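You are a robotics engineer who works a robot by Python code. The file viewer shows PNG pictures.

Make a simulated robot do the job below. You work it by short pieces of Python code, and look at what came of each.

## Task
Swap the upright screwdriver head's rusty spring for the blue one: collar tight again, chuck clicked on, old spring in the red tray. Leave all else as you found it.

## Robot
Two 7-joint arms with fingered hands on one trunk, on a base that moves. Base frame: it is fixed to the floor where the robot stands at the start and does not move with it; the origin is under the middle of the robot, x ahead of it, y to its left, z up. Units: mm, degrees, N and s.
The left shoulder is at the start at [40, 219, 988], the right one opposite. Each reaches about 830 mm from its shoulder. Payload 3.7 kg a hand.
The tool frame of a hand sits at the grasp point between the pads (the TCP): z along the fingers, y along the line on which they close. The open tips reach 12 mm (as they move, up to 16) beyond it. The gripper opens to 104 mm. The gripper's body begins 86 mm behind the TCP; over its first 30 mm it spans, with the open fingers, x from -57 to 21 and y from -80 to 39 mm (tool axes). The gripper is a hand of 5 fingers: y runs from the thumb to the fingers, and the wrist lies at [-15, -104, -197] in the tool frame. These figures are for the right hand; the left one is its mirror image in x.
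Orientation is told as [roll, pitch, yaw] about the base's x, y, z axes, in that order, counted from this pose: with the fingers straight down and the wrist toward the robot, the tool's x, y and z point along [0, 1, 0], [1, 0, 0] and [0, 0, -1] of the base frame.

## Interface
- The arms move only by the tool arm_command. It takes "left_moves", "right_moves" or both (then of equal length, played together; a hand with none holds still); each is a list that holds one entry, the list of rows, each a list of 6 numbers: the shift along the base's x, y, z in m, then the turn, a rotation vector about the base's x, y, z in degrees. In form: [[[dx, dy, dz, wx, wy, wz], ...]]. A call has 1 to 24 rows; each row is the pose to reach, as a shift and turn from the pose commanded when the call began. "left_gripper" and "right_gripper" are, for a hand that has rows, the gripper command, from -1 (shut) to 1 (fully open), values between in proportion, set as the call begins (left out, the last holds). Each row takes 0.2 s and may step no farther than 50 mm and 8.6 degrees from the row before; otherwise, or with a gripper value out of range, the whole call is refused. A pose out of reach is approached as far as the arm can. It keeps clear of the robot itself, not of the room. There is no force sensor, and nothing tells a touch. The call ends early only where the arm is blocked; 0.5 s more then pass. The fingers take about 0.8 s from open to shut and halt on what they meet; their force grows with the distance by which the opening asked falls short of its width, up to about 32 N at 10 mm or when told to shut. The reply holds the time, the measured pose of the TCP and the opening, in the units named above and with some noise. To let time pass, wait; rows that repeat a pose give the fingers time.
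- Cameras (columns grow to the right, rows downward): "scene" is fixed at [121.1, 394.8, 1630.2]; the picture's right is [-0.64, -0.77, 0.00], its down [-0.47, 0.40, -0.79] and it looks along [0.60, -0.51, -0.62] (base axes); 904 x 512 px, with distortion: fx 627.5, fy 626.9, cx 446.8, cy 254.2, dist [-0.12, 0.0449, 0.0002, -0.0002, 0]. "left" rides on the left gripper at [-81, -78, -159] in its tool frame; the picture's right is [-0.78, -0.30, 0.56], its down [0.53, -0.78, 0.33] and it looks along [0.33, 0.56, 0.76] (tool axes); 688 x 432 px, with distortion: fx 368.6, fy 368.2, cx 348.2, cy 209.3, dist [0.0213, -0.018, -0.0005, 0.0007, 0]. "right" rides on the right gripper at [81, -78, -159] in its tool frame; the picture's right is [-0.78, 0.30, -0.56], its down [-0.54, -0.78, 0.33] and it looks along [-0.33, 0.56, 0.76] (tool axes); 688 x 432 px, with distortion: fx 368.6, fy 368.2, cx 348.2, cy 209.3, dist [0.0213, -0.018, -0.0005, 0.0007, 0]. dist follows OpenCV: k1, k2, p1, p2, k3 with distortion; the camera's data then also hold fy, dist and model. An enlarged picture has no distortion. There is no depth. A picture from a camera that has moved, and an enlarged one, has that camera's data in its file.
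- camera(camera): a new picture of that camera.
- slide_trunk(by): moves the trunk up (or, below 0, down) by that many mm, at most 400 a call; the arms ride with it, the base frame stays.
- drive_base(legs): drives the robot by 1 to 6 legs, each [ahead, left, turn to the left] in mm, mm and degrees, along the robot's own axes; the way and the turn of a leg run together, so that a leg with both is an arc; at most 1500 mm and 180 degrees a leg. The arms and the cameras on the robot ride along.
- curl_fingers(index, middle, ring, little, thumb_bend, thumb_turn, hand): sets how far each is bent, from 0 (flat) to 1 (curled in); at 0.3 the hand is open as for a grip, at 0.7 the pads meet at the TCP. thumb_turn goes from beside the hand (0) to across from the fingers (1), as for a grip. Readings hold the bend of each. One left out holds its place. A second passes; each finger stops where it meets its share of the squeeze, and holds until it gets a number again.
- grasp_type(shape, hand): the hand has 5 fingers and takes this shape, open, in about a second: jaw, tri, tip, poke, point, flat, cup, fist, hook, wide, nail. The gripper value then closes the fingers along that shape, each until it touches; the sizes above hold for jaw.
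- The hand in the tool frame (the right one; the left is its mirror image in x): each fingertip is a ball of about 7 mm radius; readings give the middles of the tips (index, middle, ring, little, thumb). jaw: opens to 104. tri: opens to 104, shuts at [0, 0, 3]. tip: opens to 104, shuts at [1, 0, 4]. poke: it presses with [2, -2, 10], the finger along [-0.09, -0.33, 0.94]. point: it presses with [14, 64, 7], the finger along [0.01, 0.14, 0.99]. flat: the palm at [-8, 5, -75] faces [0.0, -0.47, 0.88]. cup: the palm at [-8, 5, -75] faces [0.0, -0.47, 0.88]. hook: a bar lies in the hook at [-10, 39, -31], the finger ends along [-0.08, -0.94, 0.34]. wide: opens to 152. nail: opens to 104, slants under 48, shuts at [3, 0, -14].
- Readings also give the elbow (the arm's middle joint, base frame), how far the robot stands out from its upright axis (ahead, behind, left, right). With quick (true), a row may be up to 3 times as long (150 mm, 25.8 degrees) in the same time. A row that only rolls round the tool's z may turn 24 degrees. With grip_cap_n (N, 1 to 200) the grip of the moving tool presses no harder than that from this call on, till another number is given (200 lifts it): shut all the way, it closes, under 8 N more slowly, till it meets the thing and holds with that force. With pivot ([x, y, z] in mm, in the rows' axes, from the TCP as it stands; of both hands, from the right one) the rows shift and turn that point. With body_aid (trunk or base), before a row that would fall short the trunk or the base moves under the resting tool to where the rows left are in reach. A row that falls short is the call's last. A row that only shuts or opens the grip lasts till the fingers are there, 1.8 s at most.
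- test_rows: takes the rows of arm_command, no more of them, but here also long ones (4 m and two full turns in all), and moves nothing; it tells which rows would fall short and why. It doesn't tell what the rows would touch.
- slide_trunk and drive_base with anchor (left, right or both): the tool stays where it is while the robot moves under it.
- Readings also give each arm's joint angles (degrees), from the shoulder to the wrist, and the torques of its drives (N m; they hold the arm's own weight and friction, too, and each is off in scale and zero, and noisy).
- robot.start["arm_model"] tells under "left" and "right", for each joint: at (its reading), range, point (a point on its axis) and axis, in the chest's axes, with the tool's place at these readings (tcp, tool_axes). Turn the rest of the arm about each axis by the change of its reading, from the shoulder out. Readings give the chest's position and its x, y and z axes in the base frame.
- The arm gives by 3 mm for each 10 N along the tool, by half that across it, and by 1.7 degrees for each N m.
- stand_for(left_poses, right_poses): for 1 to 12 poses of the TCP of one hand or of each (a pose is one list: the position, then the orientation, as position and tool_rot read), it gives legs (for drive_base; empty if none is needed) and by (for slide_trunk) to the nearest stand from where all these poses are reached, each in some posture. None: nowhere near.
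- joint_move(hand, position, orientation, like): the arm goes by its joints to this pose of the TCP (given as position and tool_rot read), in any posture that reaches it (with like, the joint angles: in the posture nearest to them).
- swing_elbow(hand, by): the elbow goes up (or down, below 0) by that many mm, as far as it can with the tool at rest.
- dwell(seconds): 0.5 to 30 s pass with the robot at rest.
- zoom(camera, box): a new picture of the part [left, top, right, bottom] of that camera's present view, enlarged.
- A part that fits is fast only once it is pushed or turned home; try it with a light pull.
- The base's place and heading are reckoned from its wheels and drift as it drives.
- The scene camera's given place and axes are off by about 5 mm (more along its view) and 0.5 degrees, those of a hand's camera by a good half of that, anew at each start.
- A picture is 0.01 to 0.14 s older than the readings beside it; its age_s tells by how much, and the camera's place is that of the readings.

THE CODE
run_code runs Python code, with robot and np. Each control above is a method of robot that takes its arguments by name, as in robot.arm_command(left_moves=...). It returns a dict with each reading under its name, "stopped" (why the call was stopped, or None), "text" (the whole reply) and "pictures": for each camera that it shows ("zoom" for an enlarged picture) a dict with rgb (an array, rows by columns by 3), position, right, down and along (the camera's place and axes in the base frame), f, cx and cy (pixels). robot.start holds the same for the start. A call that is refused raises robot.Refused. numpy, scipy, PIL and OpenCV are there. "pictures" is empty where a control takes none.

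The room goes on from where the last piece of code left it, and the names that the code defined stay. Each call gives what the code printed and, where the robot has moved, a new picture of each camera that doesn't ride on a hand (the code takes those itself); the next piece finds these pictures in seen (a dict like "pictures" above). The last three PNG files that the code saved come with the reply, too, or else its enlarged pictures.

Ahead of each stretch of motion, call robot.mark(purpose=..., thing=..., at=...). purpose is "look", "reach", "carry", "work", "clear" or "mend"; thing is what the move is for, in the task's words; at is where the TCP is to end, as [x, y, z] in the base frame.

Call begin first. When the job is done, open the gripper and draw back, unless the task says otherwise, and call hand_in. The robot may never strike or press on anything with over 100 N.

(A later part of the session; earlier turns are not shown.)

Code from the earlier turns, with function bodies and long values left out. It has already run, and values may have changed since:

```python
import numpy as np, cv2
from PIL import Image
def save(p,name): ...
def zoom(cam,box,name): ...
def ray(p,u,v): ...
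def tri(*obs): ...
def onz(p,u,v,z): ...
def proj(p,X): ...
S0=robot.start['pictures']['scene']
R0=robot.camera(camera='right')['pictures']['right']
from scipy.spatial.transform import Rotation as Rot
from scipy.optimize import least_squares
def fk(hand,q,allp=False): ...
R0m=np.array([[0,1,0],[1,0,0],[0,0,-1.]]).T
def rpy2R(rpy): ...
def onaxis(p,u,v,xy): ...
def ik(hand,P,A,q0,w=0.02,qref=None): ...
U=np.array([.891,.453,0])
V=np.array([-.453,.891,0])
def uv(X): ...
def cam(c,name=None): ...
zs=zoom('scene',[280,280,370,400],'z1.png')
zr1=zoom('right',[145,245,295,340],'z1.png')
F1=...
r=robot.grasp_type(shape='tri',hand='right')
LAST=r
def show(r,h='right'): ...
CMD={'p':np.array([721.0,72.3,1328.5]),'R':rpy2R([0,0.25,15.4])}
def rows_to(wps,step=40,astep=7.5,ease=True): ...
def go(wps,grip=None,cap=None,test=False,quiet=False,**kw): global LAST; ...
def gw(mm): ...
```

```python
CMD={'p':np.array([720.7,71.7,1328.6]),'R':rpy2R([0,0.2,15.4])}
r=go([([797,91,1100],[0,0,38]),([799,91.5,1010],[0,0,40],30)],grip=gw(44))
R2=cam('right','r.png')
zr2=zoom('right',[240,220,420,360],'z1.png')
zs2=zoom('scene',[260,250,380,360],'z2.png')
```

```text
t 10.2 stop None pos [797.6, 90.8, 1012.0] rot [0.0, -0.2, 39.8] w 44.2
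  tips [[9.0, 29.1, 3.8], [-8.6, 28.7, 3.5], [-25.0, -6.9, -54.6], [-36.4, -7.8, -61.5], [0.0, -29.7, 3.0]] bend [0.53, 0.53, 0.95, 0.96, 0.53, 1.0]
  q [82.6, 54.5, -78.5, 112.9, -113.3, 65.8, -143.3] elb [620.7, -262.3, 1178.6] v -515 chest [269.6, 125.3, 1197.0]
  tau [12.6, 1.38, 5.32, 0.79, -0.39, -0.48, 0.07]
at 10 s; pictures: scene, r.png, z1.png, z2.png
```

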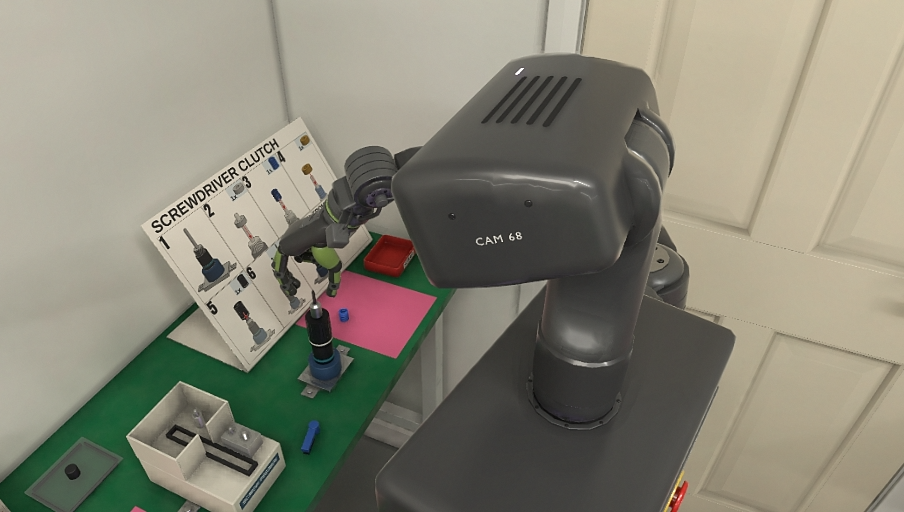

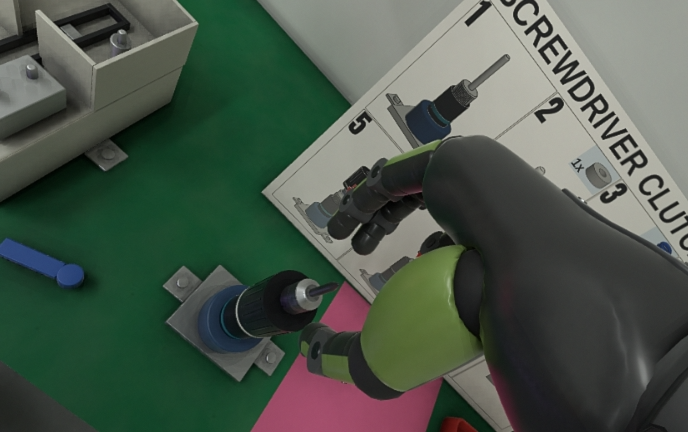

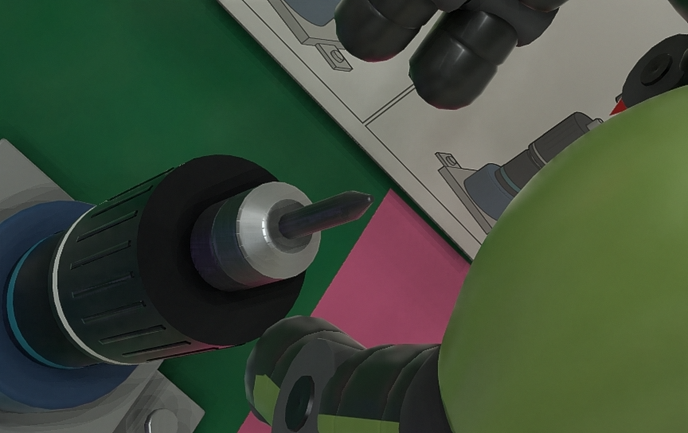

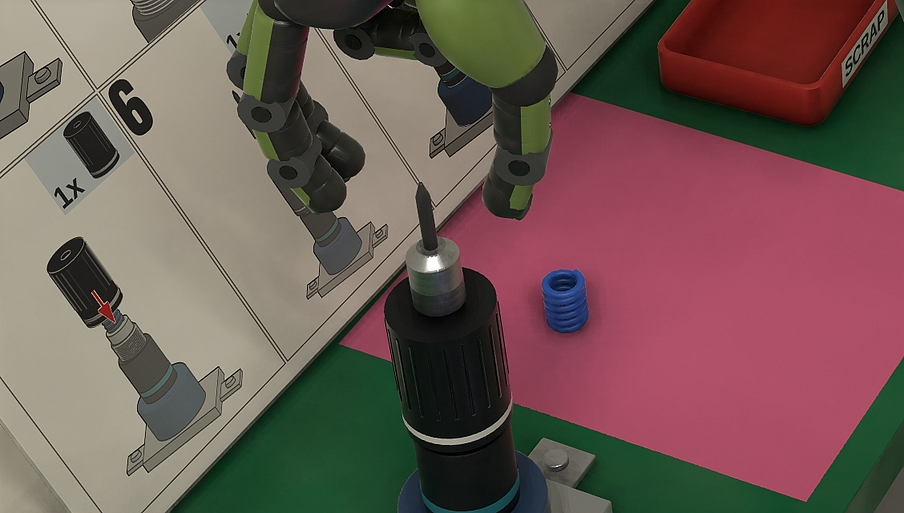

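```python
def camrig(p):
    return np.array(p['position']),np.stack([p['right'],p['down'],p['along']],1)
ps=[cam('right') for i in range(6)]
for p in ps: print(p['position'],p['along'])
def circ(c,r,n=90):
    a=np.linspace(0,2*np.pi,n); return np.array(c,float)+np.stack([r*np.cos(a),r*np.sin(a),0*a],1)
def overlay(p,name,circles=(),balls=(),pts=(),sc=1.5):
    im=cv2.resize(p['rgb'],None,fx=sc,fy=sc,interpolation=cv2.INTER_CUBIC)
    im=(255*(im/255.)**0.7).astype(np.uint8).copy()
    f=lambda q:((q+0.5)*sc-0.5)
    for c,r_ in circles:
        for q in f(proj(p,circ(c,r_,60))): cv2.circle(im,(int(q[0]*16),int(q[1]*16)),12,(255,255,0),-1,cv2.LINE_AA,4)
    for c,r_ in balls:
        q=f(proj(p,c))[0]; d=(np.array(c)-p['position'])@p['along']
        cv2.circle(im,(int(q[0]*16),int(q[1]*16)),int(16*sc*r_*p['f']/d),(0,255,255),1,cv2.LINE_AA,4)
    for c in pts:
        q=f(proj(p,c))[0]; cv2.drawMarker(im,(int(round(q[0])),int(round(q[1]))),(255,0,0),cv2.MARKER_CROSS,12,1)
    Image.fromarray(im).save(name)
def tipsW(r,h='right'):
    return np.array(r[h+'_position'])+np.array(r[h+'_fingertips'])@rpy2R(r[h+'_tool_rot']).T
T=tipsW(LAST)
print(T)
print('tip',tri((zr2,371,198),(zr1,376,130)),tri((zr2,371,198),(zs2,420,182)))
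print('collartop',tri((zr2,222,251),(zr1,320,163)))
H=np.array([799,91.5])
C=[((*H,946.7),19.5),((*H,970),9.5),((*H,949),9.5)]
overlay(zr2,'z1.png',C,[(T[i],7) for i in (0,1,4)],[(*H,1001)])
overlay(zs2,'z2.png',C,[(T[i],7) for i in (0,1,4)],[(*H,1001)])
```

```text
[ 686.   102.  1171.1] [ 0.6426  0.1003 -0.7597]
[ 686.   102.  1171.1] [ 0.6426  0.1003 -0.7597]
[ 686.   102.  1171.1] [ 0.6426  0.1003 -0.7597]
[ 686.   102.  1171.1] [ 0.6426  0.1003 -0.7597]
[ 686.   102.  1171.1] [ 0.6426  0.1003 -0.7597]
[ 686.   102.  1171.1] [ 0.6426  0.1003 -0.7597]
[[ 814.20611791  116.3501212  1008.30160111]
 [ 825.16393254  102.57161855 1008.60020302]
 [ 808.15519165   67.05418366 1066.57558186]
 [ 814.74248677   57.70423891 1073.47239824]
 [ 774.79016379   71.79556095 1008.89634593]]
tip (array([ 794.8,   89.1, 1011.1]), [1.0, 1.0]) (array([809.6,  87.4, 991.6]), [1.6, 1.6])
collartop (array([797.7,  88.6, 948.2]), [1.5, 1.5])
at 10 s; pictures: z1.png, z2.png
```

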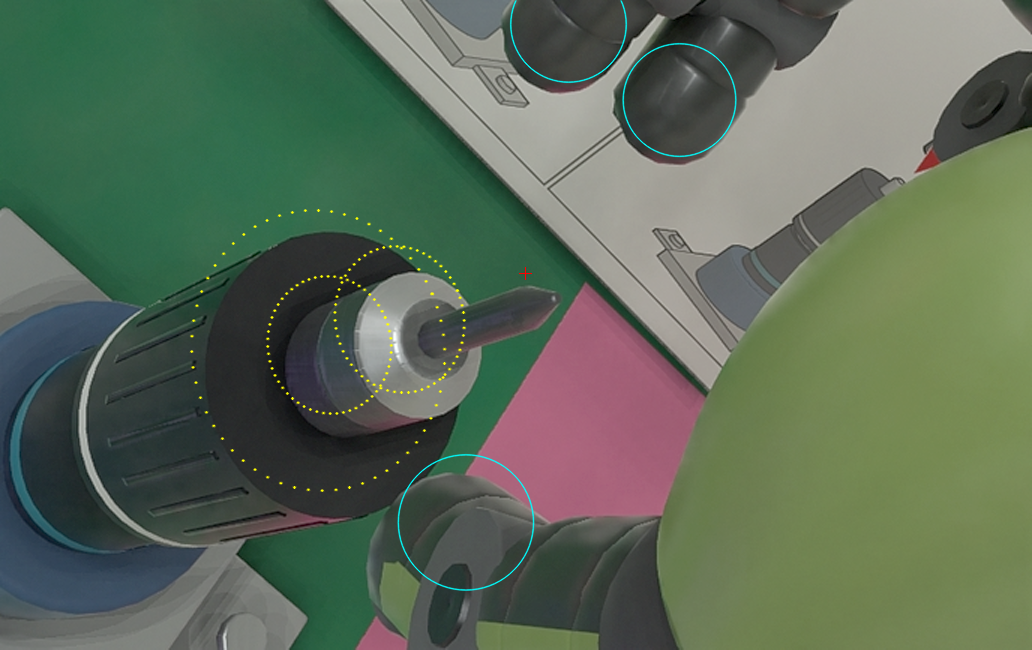

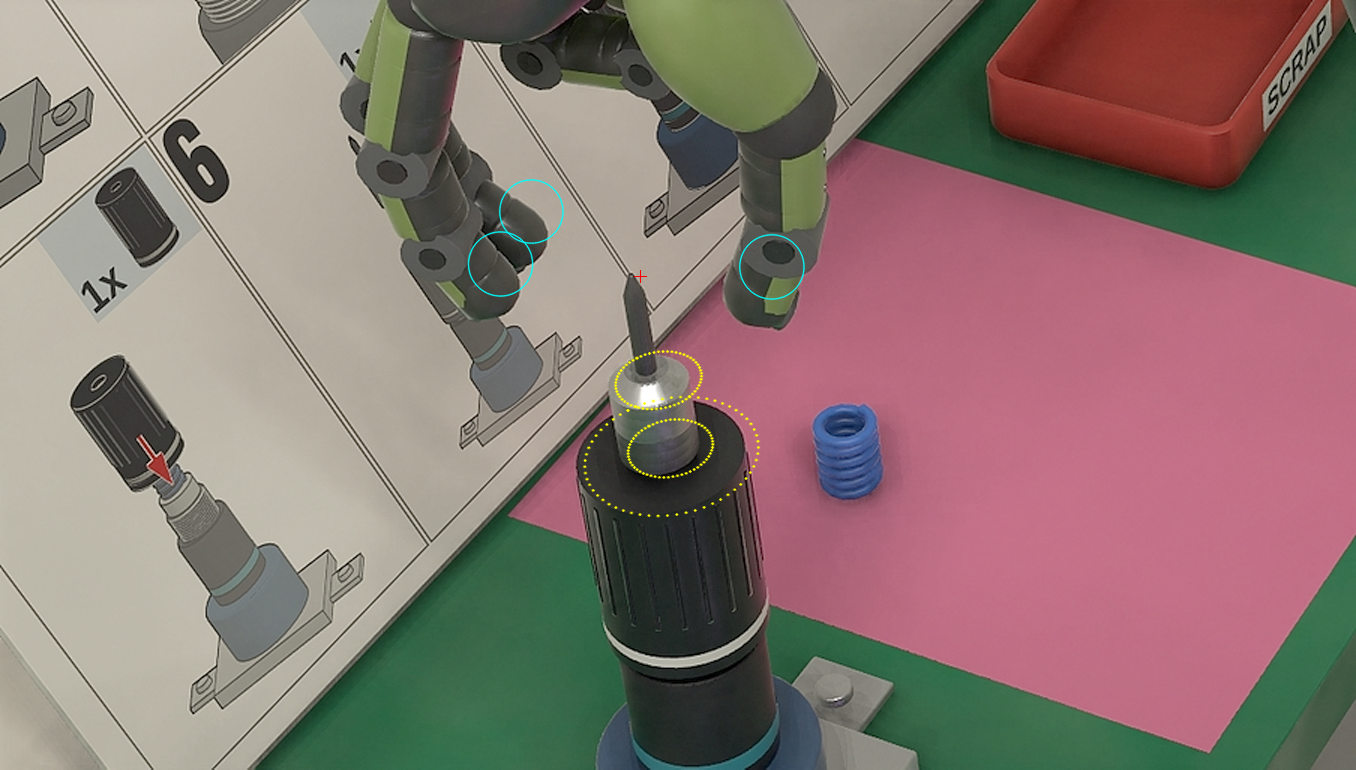

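```python
zr3=zoom('right',[150,250,350,390],'z1.png')
zr4=zoom('right',[300,170,420,260],'z2.png')
zr5=zoom('right',[20,100,300,300],'z3.png')
```

```text
at 10 s; pictures: z1.png, z2.png, z3.png
```

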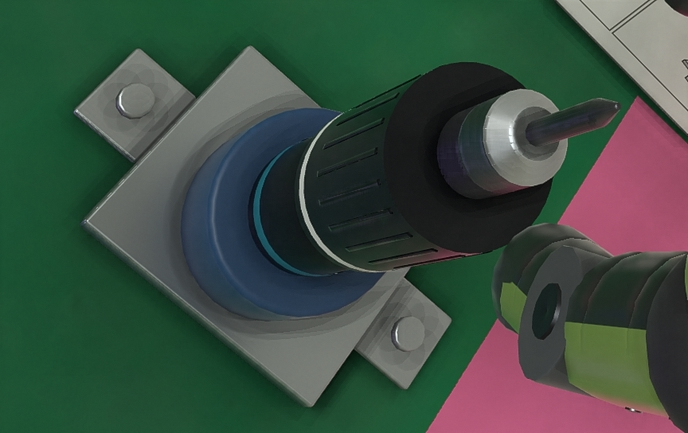

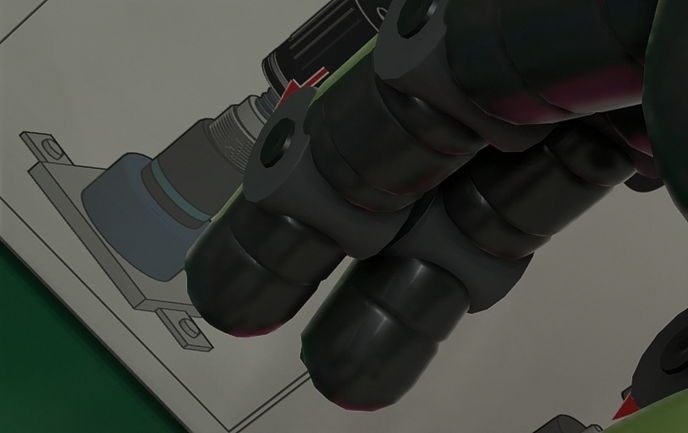

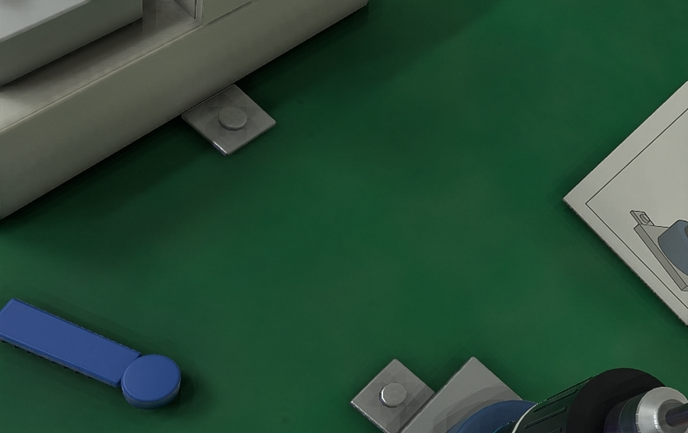

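```python
def adj(p,dt,dr,local):
    q=dict(p); M=np.stack([p['right'],p['down'],p['along']],1)
    u_,s_,vt=np.linalg.svd(M); M=u_@vt
    Rr=Rot.from_rotvec(np.radians(dr)).as_matrix()
    if local: M2=M@Rr; q['position']=p['position']+M@dt
    else: M2=Rr@M; q['position']=p['position']+dt
    q['right'],q['down'],q['along']=M2.T
    return q
OBS=[] # (view key, picture, point name, u, v)
def add(key,p,d):
    for n,uv_ in d.items(): OBS.append((key,p,n,np.array(uv_,float)))
add('S',zs,{n:a for n,(a,b) in F1.items()}); add('R1',zr1,{n:b for n,(a,b) in F1.items()})
add('S',zs,dict(card=(126,362))); add('R2',zr5,dict(card=(586,203)))
add('R2',zr3,dict(tip=(617,105),bolt1=(409,333),bolt2=(137,100),pl1=(310,405),pl2=(83,222),pl3=(249,47),tab1=(406,388),tab2=(75,111),tab3=(138,48),mat=(637,96),collartop=(472,157)))
add('S',zs2,dict(f0=(325,195),f1=(346,158))); add('R2',zr4,dict(f0=(243,280),f1=(363,352)))
KNOWN={'f0':(T[0],0.7),'f1':(T[1],0.7)}
def bundle():
    names=sorted({o[2] for o in OBS}); views=sorted({o[0] for o in OBS if o[0]!='S'})
    X0=np.array([tri(*[(o[1],*o[3]) for o in OBS if o[2]==n])[0] for n in names])
    nv=len(views)
    def f(x,ret=False):
        sc,hm,vw,X=x[:6],x[6:12],x[12:12+6*nv].reshape(-1,6),x[12+6*nv:].reshape(-1,3)
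        P=dict(zip(names,X)); res=[sc[:3]/7,sc[3:]/0.7,hm[:3]/2.5,hm[3:]/0.3,(vw[:,:3]/0.5).ravel(),(vw[:,3:]/0.1).ravel()]
        e=[]
        for k,p,n,uv_ in OBS:
            if k=='S': q=adj(p,sc[:3],sc[3:],False)
            else:
                v=vw[views.index(k)]; q=adj(p,hm[:3]+v[:3],hm[3:]+v[3:],True)
            e.append((proj(q,P[n])[0]-uv_)/(3 if n in KNOWN else 1.3))
        res+=e
        for n,(X_,s) in KNOWN.items(): res.append((P[n]-X_)/s)
        res.append(np.array([P['bolt1'][2]-P['bolt2'][2],P['pl1'][2]-P['pl2'][2],P['pl3'][2]-P['pl2'][2],P['tab1'][2]-P['tab2'][2],P['tab3'][2]-P['tab2'][2]])/0.3)
        res.append((P['tip']-P['collartop'])[:2]/0.4); res.append((P['collartop']-(P['bolt1']+P['bolt2'])/2)[:2]/0.4)
        if ret: return sc,hm,vw,P,np.array(e)
        return np.concatenate(res)
    s=least_squares(f,np.r_[np.zeros(12+6*nv),X0.ravel()],loss='soft_l1')
    return f(s.x,True)
SC,HM,VW,PT,E=bundle()
print(SC.round(2),HM.round(2));print(VW.round(2));print(np.abs(E).max(),E.std())
for n,X in PT.items(): print(n,X.round(1))
```

```text
[-0.89  1.28  3.45 -0.54 -0.    0.03] [ 0.52 -0.99  3.63 -0.02  0.08 -0.05]
[[ 0.04  0.04  0.01 -0.04 -0.03 -0.02]
 [-0.02 -0.08  0.07  0.04  0.04  0.02]]
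1.5585161531192153 0.43395062923378996
bolt1 [821.3  42.4 828.8]
bolt2 [775.  135.5 828.7]
card [885.8 189.3 834.5]
chucktop [797.1  89.4 980.3]
collartop [798.1  89.  954.3]
f0 [ 814.   116.1 1008.1]
f1 [ 825.3  102.8 1008.8]
mat [934.6  72.4 823.1]
pl1 [787.4  39.6 831.2]
pl2 [751.9 110.3 831.2]
pl3 [808.4 138.2 831.2]
spr [887.9  -4.9 844.8]
tab1 [815.3  28.6 826.2]
tab2 [760.3 138.7 826.2]
tab3 [780.9 149.2 826.2]
tip [ 798.    89.1 1009.2]
at 10 s; pictures: none, as the robot has not moved
```

```python
CMD['p']=np.array([797.8,90.9,1011.7]); CMD['R']=rpy2R([0,-0.1,39.9])
H=np.array([798.1,89.0])
r=go([([*H,972],[0,0,40],20)],grip=gw(34))
def hc(p): return adj(p,HM[:3],HM[3:],True)
def scn(p): return adj(p,SC[:3],SC[3:],False)
HB=[283,232,403,312]
zr6=zoom('right',HB,'z1.png'); zs3=zoom('scene',[270,265,360,350],'z2.png')
T=tipsW(r)
C=[((*H,954.3),19.5),((*H,977),9.7),((*H,957),9.7)]
overlay(hc(zr6),'z1.png',C,[(T[i],7) for i in (0,1,4)],[(*H,1009.2)])
overlay(scn(zs3),'z2.png',C,[(T[i],7) for i in (0,1,4)],[(*H,1009.2)])
```

```text
t 11.1 stop None pos [797.5, 87.9, 971.9] rot [0.0, -0.1, 39.8] w 34.5
  tips [[9.2, 23.6, 3.4], [-8.8, 23.0, 3.2], [-24.8, -7.5, -56.1], [-36.4, -7.8, -61.5], [-0.9, -21.6, 2.0]] bend [0.58, 0.58, 0.95, 0.96, 0.57, 1.0]
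  q [78.0, 54.9, -80.4, 112.6, -118.1, 61.5, -142.4] elb [616.7, -261.9, 1159.4] v -513 chest [269.8, 125.3, 1197.0]
  tau [12.08, 2.98, 4.9, 1.57, -0.55, -0.57, 0.2]
at 11 s; pictures: scene, z1.png, z2.png
```

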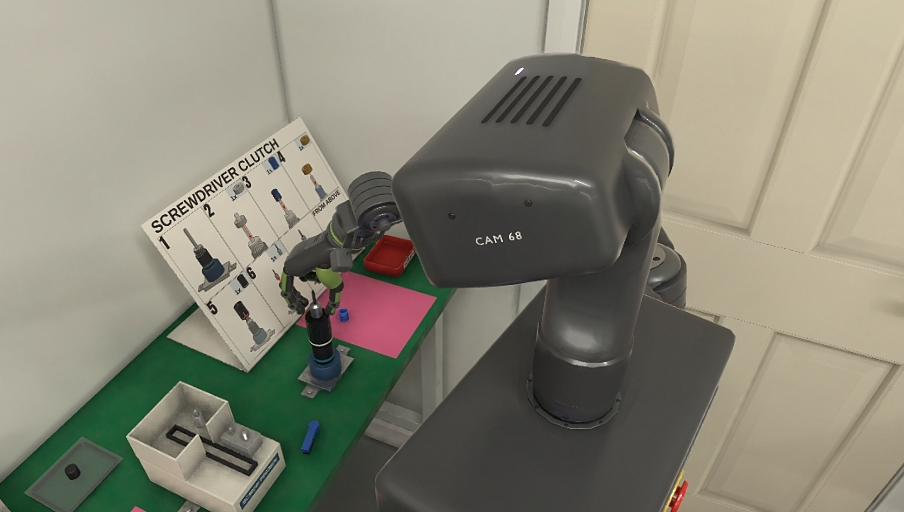

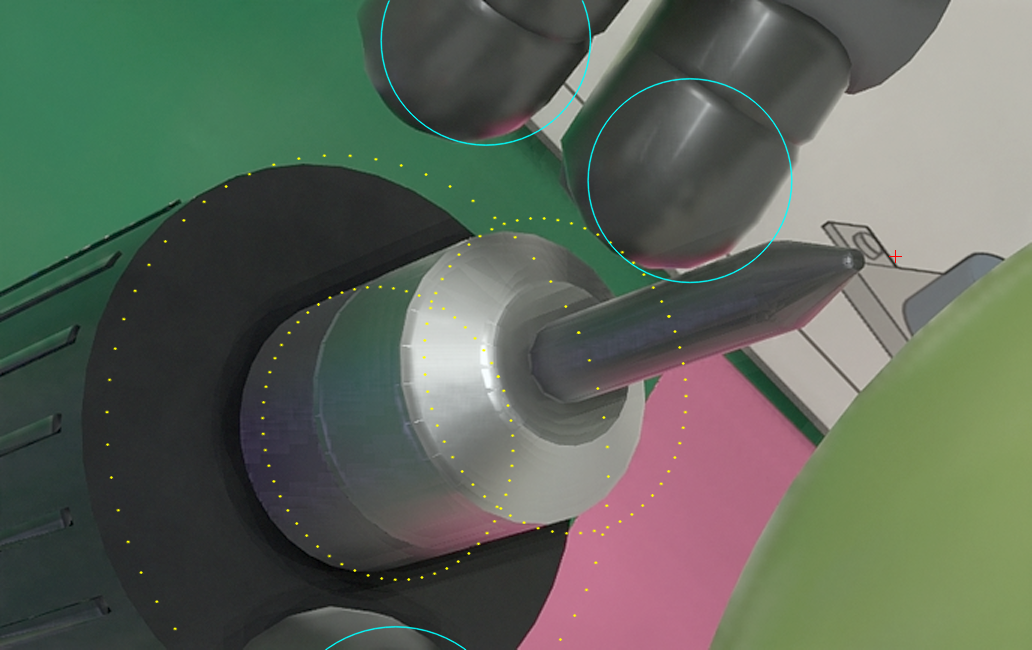

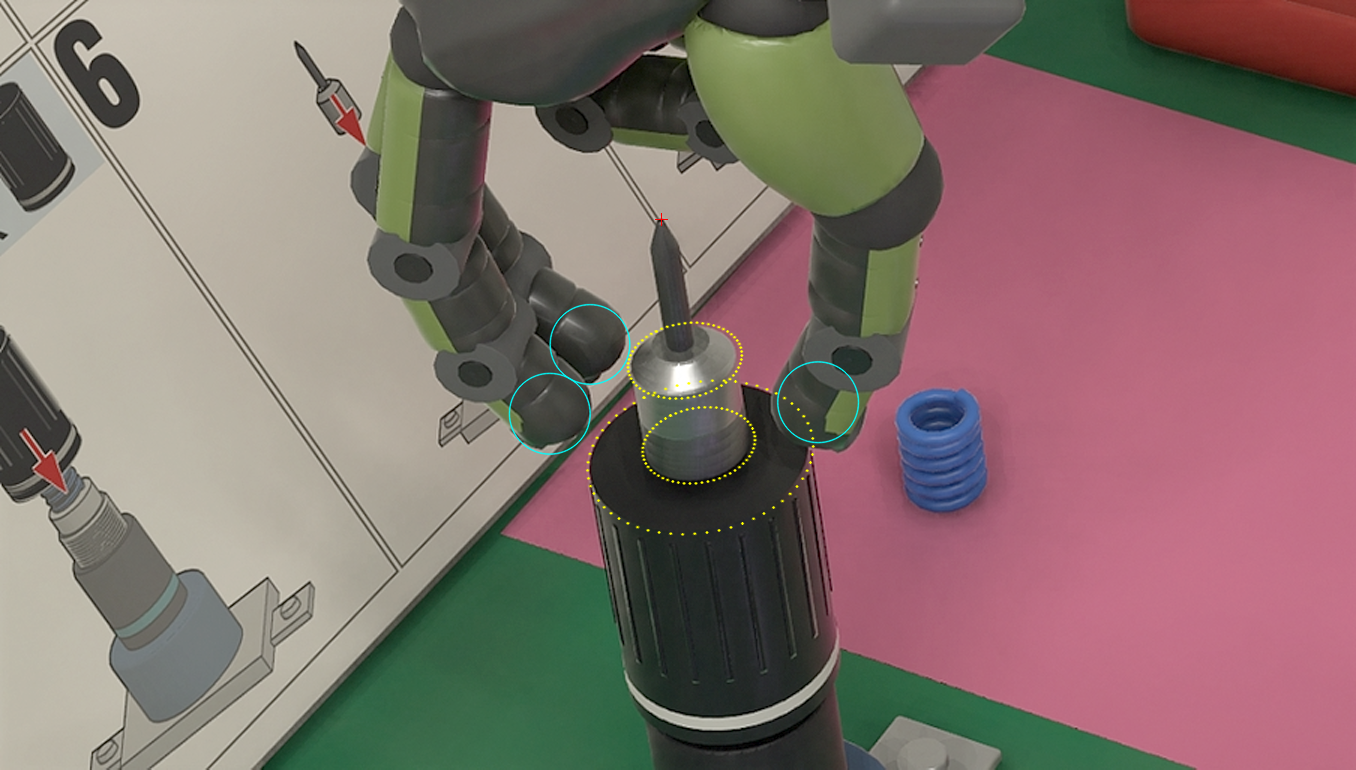

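```python
go([([*H,970],None)],quiet=True)
r=go([([*H,970],None),([*H,970],None)],grip=-1)
def centre(r,rad):
    t=np.array(r['right_fingertips'])[[0,1,4]]
    s=least_squares(lambda x:np.hypot(t[:,0]-x[0],t[:,1]-x[1])-x[2],[0,0,rad+7])
    c=np.array([s.x[0],s.x[1],t[:,2].mean()])
    W=np.array(r['right_position'])+rpy2R(r['right_tool_rot'])@c
    return c.round(2),round(s.x[2],2),W.round(1)
print(centre(r,9))
zc0=zoom('right',HB,'z1.png'); zs4=zoom('scene',[270,265,360,350],'z2.png'); rc0=r
```

```text
t 13.5 stop None pos [796.2, 85.2, 970.0] rot [-0.4, 0.1, 39.9] w 4.0
  tips [[11.6, 6.5, 3.7], [-12.0, 10.8, 5.0], [-23.8, -7.9, -63.7], [-35.5, -8.1, -68.1], [0.8, -8.8, 1.9]] bend [0.69, 0.67, 1.0, 1.0, 0.67, 1.0]
  q [77.8, 54.8, -80.6, 112.5, -118.5, 61.6, -142.6] elb [615.5, -265.4, 1160.1] v -515 chest [266.2, 125.5, 1198.8]
  tau [12.96, 1.41, 6.06, 0.86, -0.91, -1.5, 0.42]
(array([-1.05,  3.97,  3.53]), np.float64(12.9), array([799.9,  86.9, 966.5]))
at 14 s; pictures: scene, z1.png, z2.png
```

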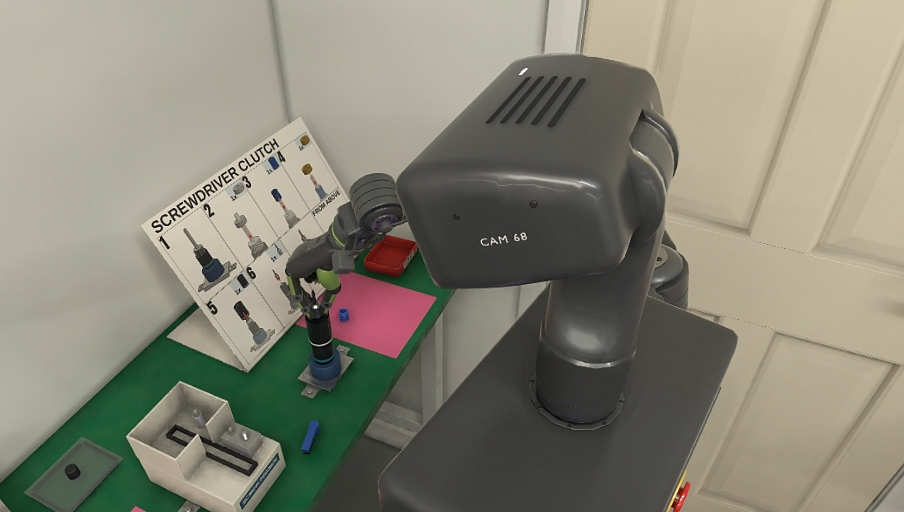

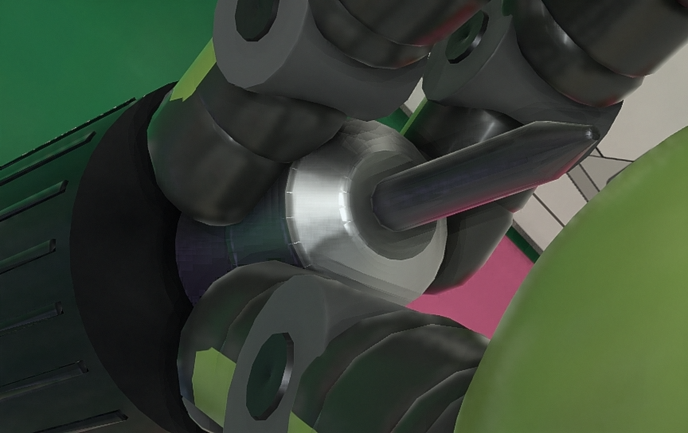

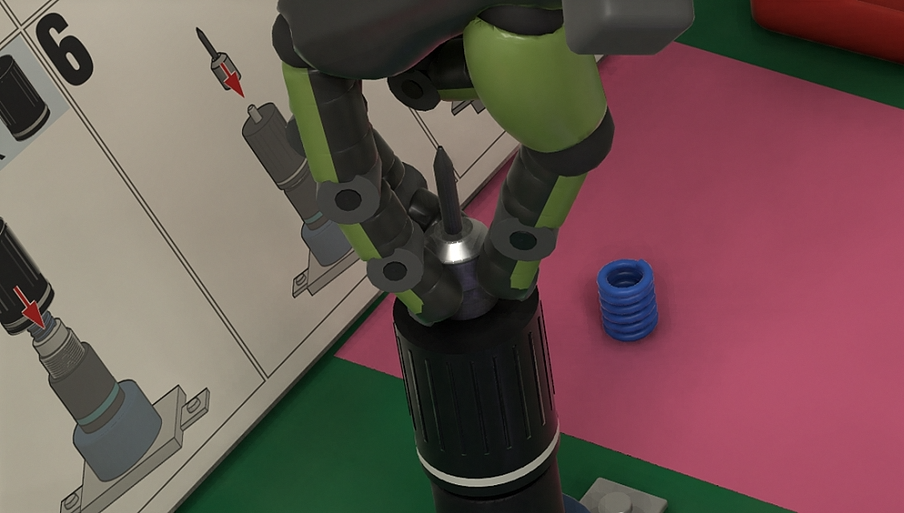

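```python
def rel(p,r):
    R=rpy2R(r['right_tool_rot']); P=np.array(r['right_position'])
    return R.T@(p['position']-P), R.T@np.stack([p['right'],p['down'],p['along']],1)
a,Mt=rel(zc0,rc0); print(a.round(2)); print(Mt.T.round(4))
a2,Mt2=rel(robot.camera(camera='right')['pictures']['right'],rc0); print(a2.round(2))
al=np.array([-0.3333,0.5553,0.7618]); 
a0,Mt0=rel(R0,robot.start); print(a0.round(2)); print(Mt0.T.round(4))
```

```text
[  80.3   -78.46 -159.43]
[[-0.7761  0.2965 -0.5564]
 [-0.5347 -0.7774  0.3315]
 [-0.3343  0.5548  0.7619]]
[  80.3   -78.46 -159.43]
[  81.6   -79.78 -160.36]
[[-0.7753  0.2958 -0.558 ]
 [-0.5353 -0.7768  0.332 ]
 [-0.3353  0.556   0.7605]]
at 14 s; pictures: none, as the robot has not moved
```

```python
CT=np.array([80.7,-78.5,-159.3]); MT=np.array([[-0.7760,0.2962,-0.5568],[-0.5348,-0.7772,0.3317],[-0.3345,0.5552,0.7615]]).T
u_,s_,vt=np.linalg.svd(MT); MT=u_@vt
def tf(p,cor=True):
    q=dict(p); q['position']=CT.copy(); q['right'],q['down'],q['along']=MT.T
    return hc(q) if cor else q
def pose_from_cam(p):
    M=np.stack([p['right'],p['down'],p['along']],1); R=M@MT.T
    return (p['position']-R@CT).round(1), Rot.from_matrix(R@R0m.T).as_euler('xyz',degrees=True).round(2)
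print(pose_from_cam(zr2),pose_from_cam(zr6),pose_from_cam(zc0))
print('tip open',onz(tf(zr6),853/1.5,261/1.5,972-1009),'closed',onz(tf(zc0),593,133,970-1009))
print('top open',onz(tf(zr6),563/1.5,362/1.5,972-980.3),'closed',onz(tf(zc0),392,203,970-980.3))
t=np.array(rc0['right_fingertips'])
c=onz(tf(zc0),392,203,970-980.3)
print([np.hypot(*(t[i]-c)[:2]).round(1) for i in (0,1,4)])
overlay(tf(zc0),'z1.png',[((*c[:2],-4.5),9.2),((*c[:2],15),9.2),((*c[:2],16),19.5)],[(t[i],7) for i in (0,1,4)])
```

```text
(array([ 798.4,   90.6, 1012.1]), array([-1.000e-02, -1.900e-01,  3.984e+01])) (array([797.7,  89.4, 971.4]), array([ 0.08, -0.19, 39.88])) (array([796.4,  84.9, 970.1]), array([-0.38,  0.13, 39.9 ]))
tip open [  1.4  -1.  -37. ] closed [  1.5   2.2 -39. ]
top open [ 0.7 -0.5 -8.3] closed [  1.4   2.7 -10.3]
[np.float64(10.9), np.float64(15.7), np.float64(11.5)]
at 14 s; pictures: z1.png
```

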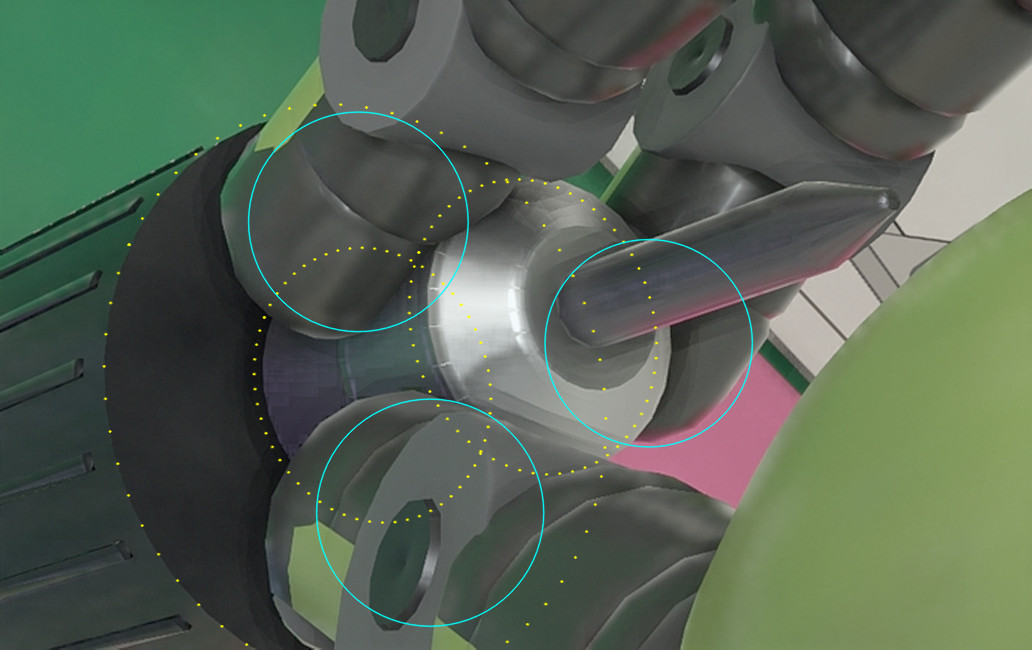

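```python
robot.mark(purpose='work',thing='chuck',at=[798,89,1000])
r=go([([*H,970],None),([*H,970],None),([*H,970],None)],grip=-1,cap=14)
print(centre(r,9))
zc1=zoom('right',HB,'z1.png'); print(pose_from_cam(zc1)); rc1=r
```

```text
t 14.6 stop None pos [797.5, 88.2, 968.1] rot [-0.1, 0.2, 39.9] w 5.3
  tips [[9.9, 6.6, 3.8], [-11.0, 11.8, 4.7], [-26.0, -5.0, -64.8], [-37.0, -6.3, -70.7], [-1.6, -11.7, 1.7]] bend [0.7, 0.66, 1.0, 1.0, 0.66, 1.0]
  q [77.8, 54.7, -80.6, 112.4, -118.3, 61.6, -142.5] elb [618.3, -262.4, 1159.5] v -514 chest [268.5, 125.9, 1196.9]
  tau [13.12, 2.87, 5.46, 0.16, -0.92, -0.7, 0.08]
(array([-2.44,  1.59,  3.4 ]), np.float64(13.32), array([800.3,  87.3, 964.7]))
(array([796.5,  89.4, 969. ]), array([-0.11,  0.16, 39.96]))
at 15 s; pictures: scene, z1.png
```

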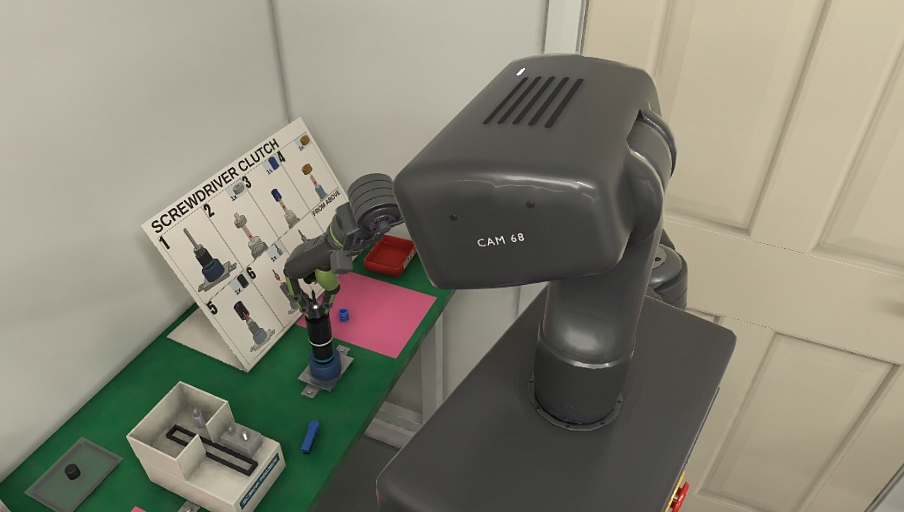

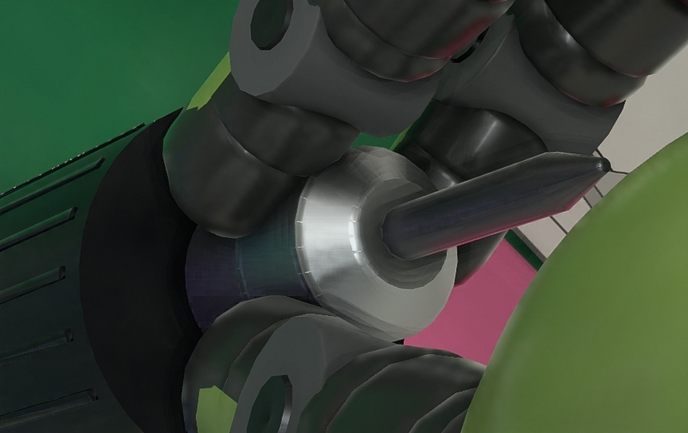

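```python
r=go([([*H,982],None,3),([*H,996],None,7)])
print(centre(r,9))
zc2=zoom('right',HB,'z1.png'); print(pose_from_cam(zc2)); rc2=r
zs5=zoom('scene',[270,255,360,340],'z2.png')
```

```text
t 16.3 stop None pos [798.0, 87.4, 995.5] rot [0.2, 0.2, 39.9] w 7.7
  tips [[7.7, 2.1, 2.9], [-8.1, 14.8, 4.6], [-25.4, -4.7, -65.8], [-37.0, -6.3, -70.7], [0.4, -11.8, 2.0]] bend [0.71, 0.63, 1.0, 1.0, 0.66, 1.0]
  q [82.9, 54.9, -81.2, 112.5, -113.9, 63.5, -143.2] elb [618.9, -264.0, 1171.8] v -516 chest [270.4, 125.3, 1194.3]
  tau [12.56, 1.71, 5.24, 0.73, -0.44, -0.59, 0.15]
(array([-6.46,  0.67,  3.17]), np.float64(14.23), array([802.6,  82.9, 992.3]))
(array([797.9,  88.5, 995.6]), array([ 0.06,  0.09, 39.95]))
at 16 s; pictures: scene, z1.png, z2.png
```

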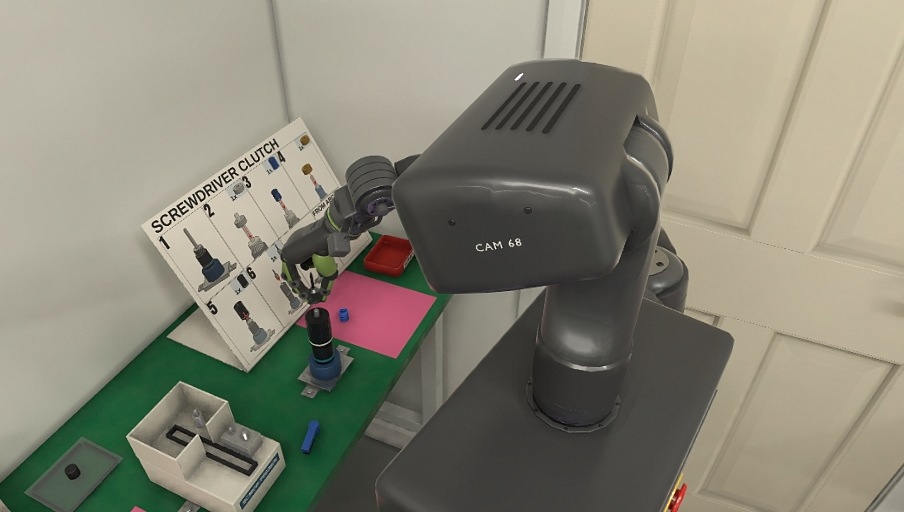

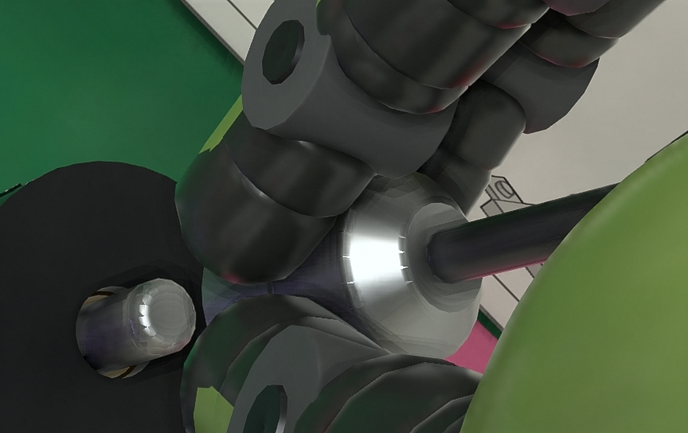

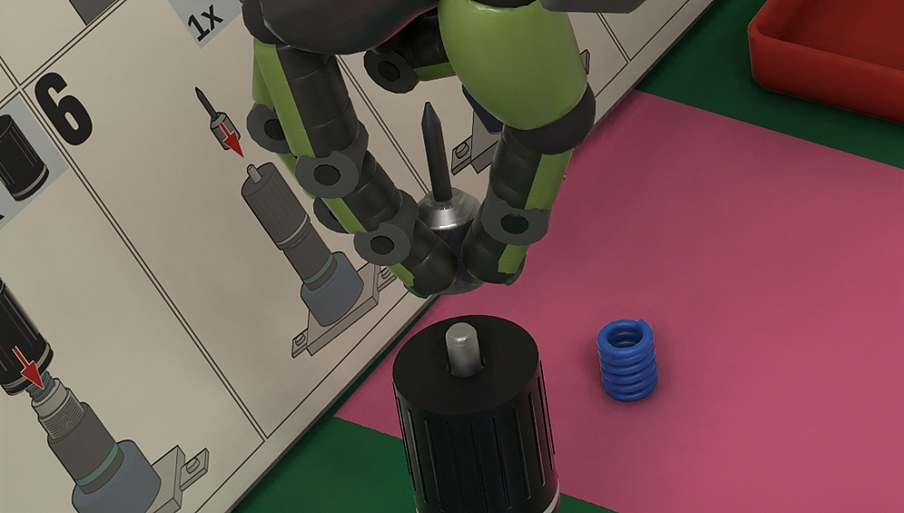

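```python
print('spindle top',tri((hc(zc2),166,311),(scn(zs5),461,331)))
print(onaxis(hc(zc2),166,311,H),onaxis(scn(zs5),461,331,H))
print('chuck top',tri((hc(zc2),445,254),(scn(zs5),443,197)), 'before', tri((hc(zc0),392,203),(scn(zs4),452,228)))
print('tool',onz(tf(zc2),445,254,-11.3),onz(tf(zc1),402,232,-11.3))
for zz in (1033,1035,1037): print(onz(scn(zs5),428,103,zz),onz(scn(zs5),443,197,zz-29))
print(onz(scn(zs4),440,147,1009),onz(scn(zs4),452,228,980))
zz_=zoom('scene',[290,265,345,320],'z2.png')
R3=cam('right','r.png')
```

```text
spindle top (array([795.3,  89.7, 968.2]), [0.6, 0.6])
(array([798.1,  88.9, 962.6]), np.float64(219.6878724015876)) (array([798.1,  89. , 966.1]), np.float64(999.7301439046142))
chuck top (array([ 802. ,   85.6, 1007.3]), [0.7, 0.7]) before (array([799.7,  88.1, 978.8]), [0.9, 0.9])
tool [ -4.9   0.6 -11.3] [  0.    0.2 -11.3]
[ 808.8   83.  1033. ] [ 806.4   84.2 1004. ]
[ 806.5   84.  1035. ] [ 804.2   85.2 1006. ]
[ 804.2   85.  1037. ] [ 802.    86.2 1008. ]
[ 798.1   89.3 1009. ] [799.6  88.9 980. ]
at 16 s; pictures: z2.png, r.png
```

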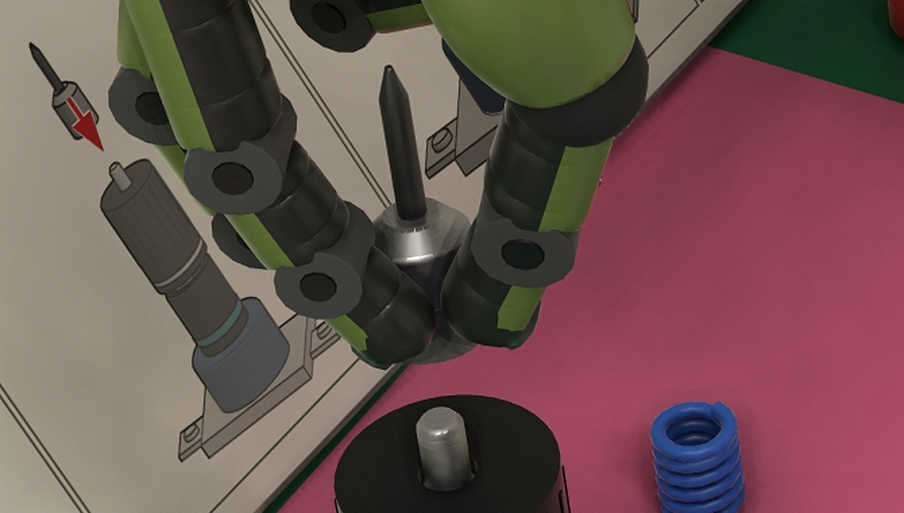

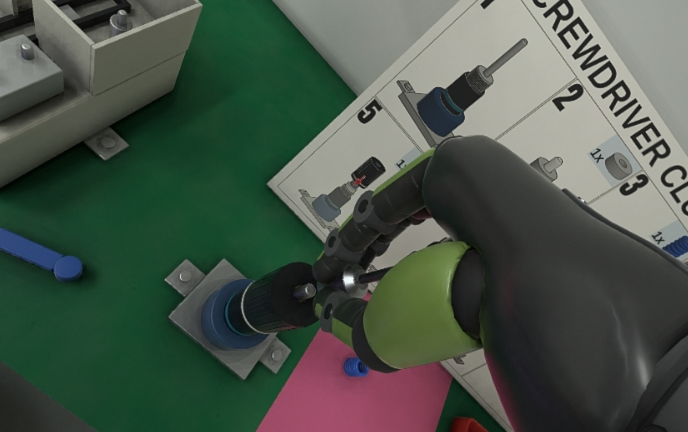

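```python
def W(u,v): return (u*U+v*V)[:2].round(1)
CH=W(712,-500); print(CH)
robot.mark(purpose='carry',thing='chuck',at=[*CH,838])
r=go([([808,55,998],None,35),([825,0,975],None,35),([850,-85,905],None,40),([*CH,865],None,30),([*CH,846],None,10)])
zc3=zoom('right',HB,'z1.png'); print(pose_from_cam(zc3)); rc3=r
q=proj(scn(S0),[*CH,846])[0]; print(q)
zs6=zoom('scene',[int(q[0])-45,int(q[1])-45,int(q[0])+45,int(q[1])+40],'z2.png')
R4=cam('right','r.png')
```

```text
[ 860.9 -123. ]
t 19.2 stop None pos [844.8, -68.0, 920.0] rot [-0.1, 0.2, 39.9] w 7.6
  tips [[8.6, 3.2, 2.3], [-9.8, 12.0, 4.2], [-25.4, -4.7, -65.8], [-37.0, -6.3, -70.7], [0.1, -13.7, 3.4]] bend [0.71, 0.66, 1.0, 1.0, 0.65, 1.0]
  q [105.2, 69.5, -123.5, 100.5, -93.2, 33.4, -172.5] elb [561.7, -324.4, 1218.3] v -543 chest [269.0, 125.1, 1194.7]
  tau [10.15, -1.55, 5.27, 0.31, -0.13, -0.7, 0.18]
(array([845.1, -67.2, 919.8]), array([-4.000e-02,  1.400e-01,  4.002e+01]))
[403.44681213 291.08872018]
at 19 s; pictures: scene, z1.png, z2.png, r.png
```

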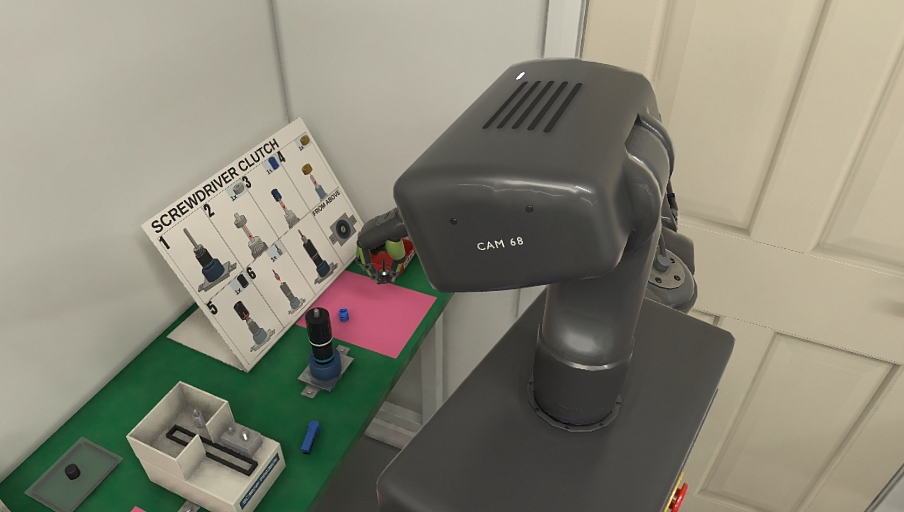

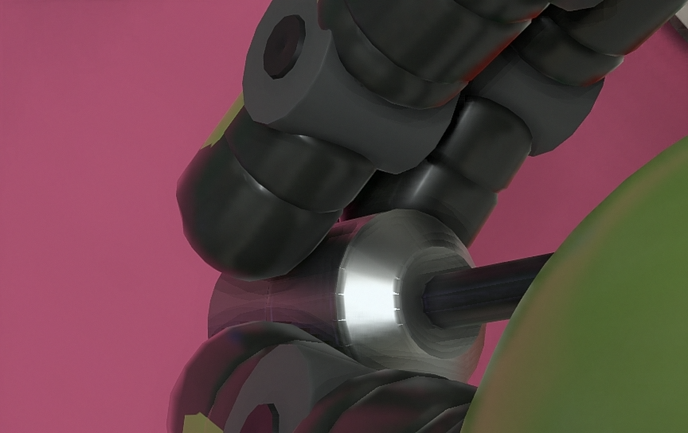

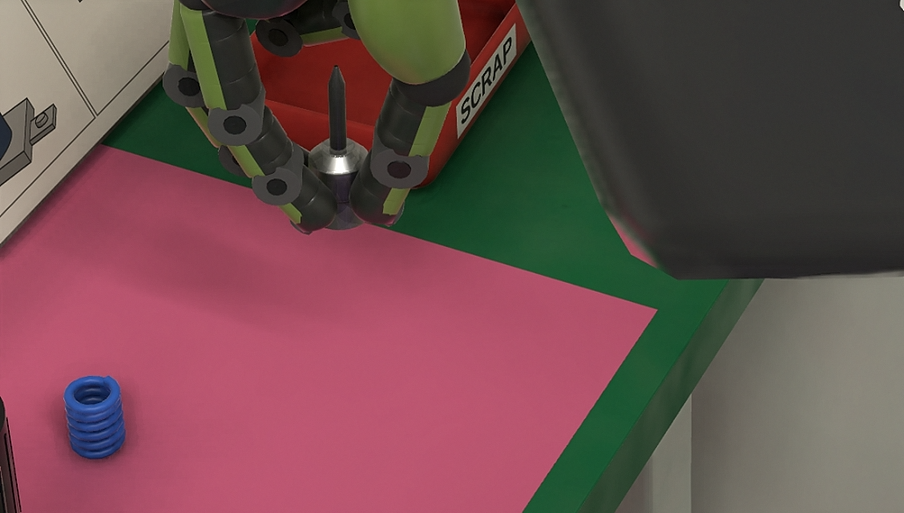

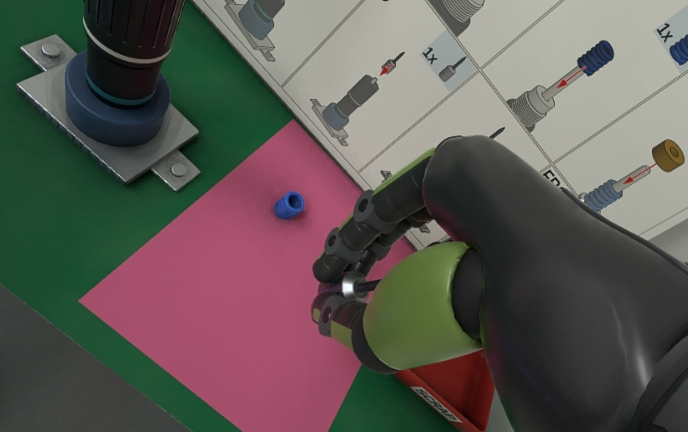

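```python
print(rc3['text'])
CMD['p']=np.array([845.0,-67.6,919.9]); CMD['R']=rpy2R([0,0.1,40])
go([([*CH,865],[0,0,12],30),([*CH,836],None,10)],test=True)
qn=np.array(rc3['right_joint angles'])
def toChest(r,P,rpy):
    C=np.array(r['chest axes']).T; return C.T@(np.array(P)-r['chest position']), C.T@rpy2R(rpy)
for nm,P in (('chuck',[*CH,838]),('spring',[888,-5,838]),('collar',[*W(785,-483),865])):
  for yaw in (40,25,10):
    q,e=ik('right',*toChest(rc3,P,[0,0,yaw]),np.array(rc0['right_joint angles'])); print(nm,yaw,q.round(0),round(e,2))
```

```text
clock: 19.2
left_position: [681.2, 545.2, 1302.1]
left_tool_rot: [0.1, 0.1, 15.4]
left_gripper_width: 103.7
left_shape: jaw
left_bend: [0.3, 0.3, 0.3, 0.3, 0.3, 0.97]
left_fingertips: [[-6.1, 57.4, 2.4], [10.4, 59.3, 4.4], [28.3, 60.4, -0.5], [43.0, 57.0, -19.5], [0.4, -59.3, 2.0]]
left_joint angles: [101.7, 41.9, -42.9, 82.9, 65.6, -115.2, 27.7]
left_joint torques: [14.69, -1.92, 5.11, 1.84, -0.33, 0.77, 0.01]
left_elbow: [423.7, 604.8, 1260.7]
right_position: [844.8, -68.0, 920.0]
right_tool_rot: [-0.1, 0.2, 39.9]
right_gripper_width: 7.6
right_shape: tri
right_bend: [0.71, 0.66, 1.0, 1.0, 0.65, 1.0]
right_fingertips: [[8.6, 3.2, 2.3], [-9.8, 12.0, 4.2], [-25.4, -4.7, -65.8], [-37.0, -6.3, -70.7], [0.1, -13.7, 3.4]]
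right_joint angles: [105.2, 69.5, -123.5, 100.5, -93.2, 33.4, -172.5]
right_joint torques: [10.15, -1.55, 5.27, 0.31, -0.13, -0.7, 0.18]
right_elbow: [561.7, -324.4, 1218.3]
right hand out of reach, approached as far as the arm can: row 7 (row 7: joint 7 at its end (1 is at the shoulder); short by 25.0 mm and 0.0 degrees)
right joints allow a turn about the tool's z of: [0.0, 0.0]
trunk travel left (down, up): [-434.0, 37.0]
robot x, y, heading: [264.7, 124.3, 15.4]
stands out: [587.0, 320.0, 498.0, 582.0]
chest position: [269.0, 125.1, 1194.7]
chest axes: [[0.9648, 0.2631, -0.0023], [-0.2631, 0.9648, 0.0005], [0.0024, 0.0001, 1.0]]
7 every row is in reach
right fingertips at the last pose, as now bent (base frame): [[861.0, -114.0, 834.0], [873.0, -128.0, 833.0], [861.0, -147.0, 902.0], [861.0, -159.0, 907.0], [846.0, -125.0, 834.0]]
chuck 40 [ 107.   63. -146.   92.  -93.   12. -171.] 16.12
chuck 25 [  64.   72.  -87.   93. -114.   33. -158.] 0.01
chuck 10 [  62.   71.  -85.   97. -132.   42. -129.] 0.01
spring 40 [  70.   55.  -91.   84. -105.   35. -171.] 0.04
spring 25 [  65.   55.  -84.   89. -126.   43. -143.] 0.0
spring 10 [  64.   53.  -82.   92. -138.   54. -121.] 0.01
collar 40 [ 100.   56. -132.   83.  -90.   20. -171.] 21.05
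collar 25 [  68.   60.  -82.   82. -111.   41. -162.] 0.01
collar 10 [  68.   59.  -82.   86. -126.   48. -135.] 0.0
at 19 s; pictures: scene
```

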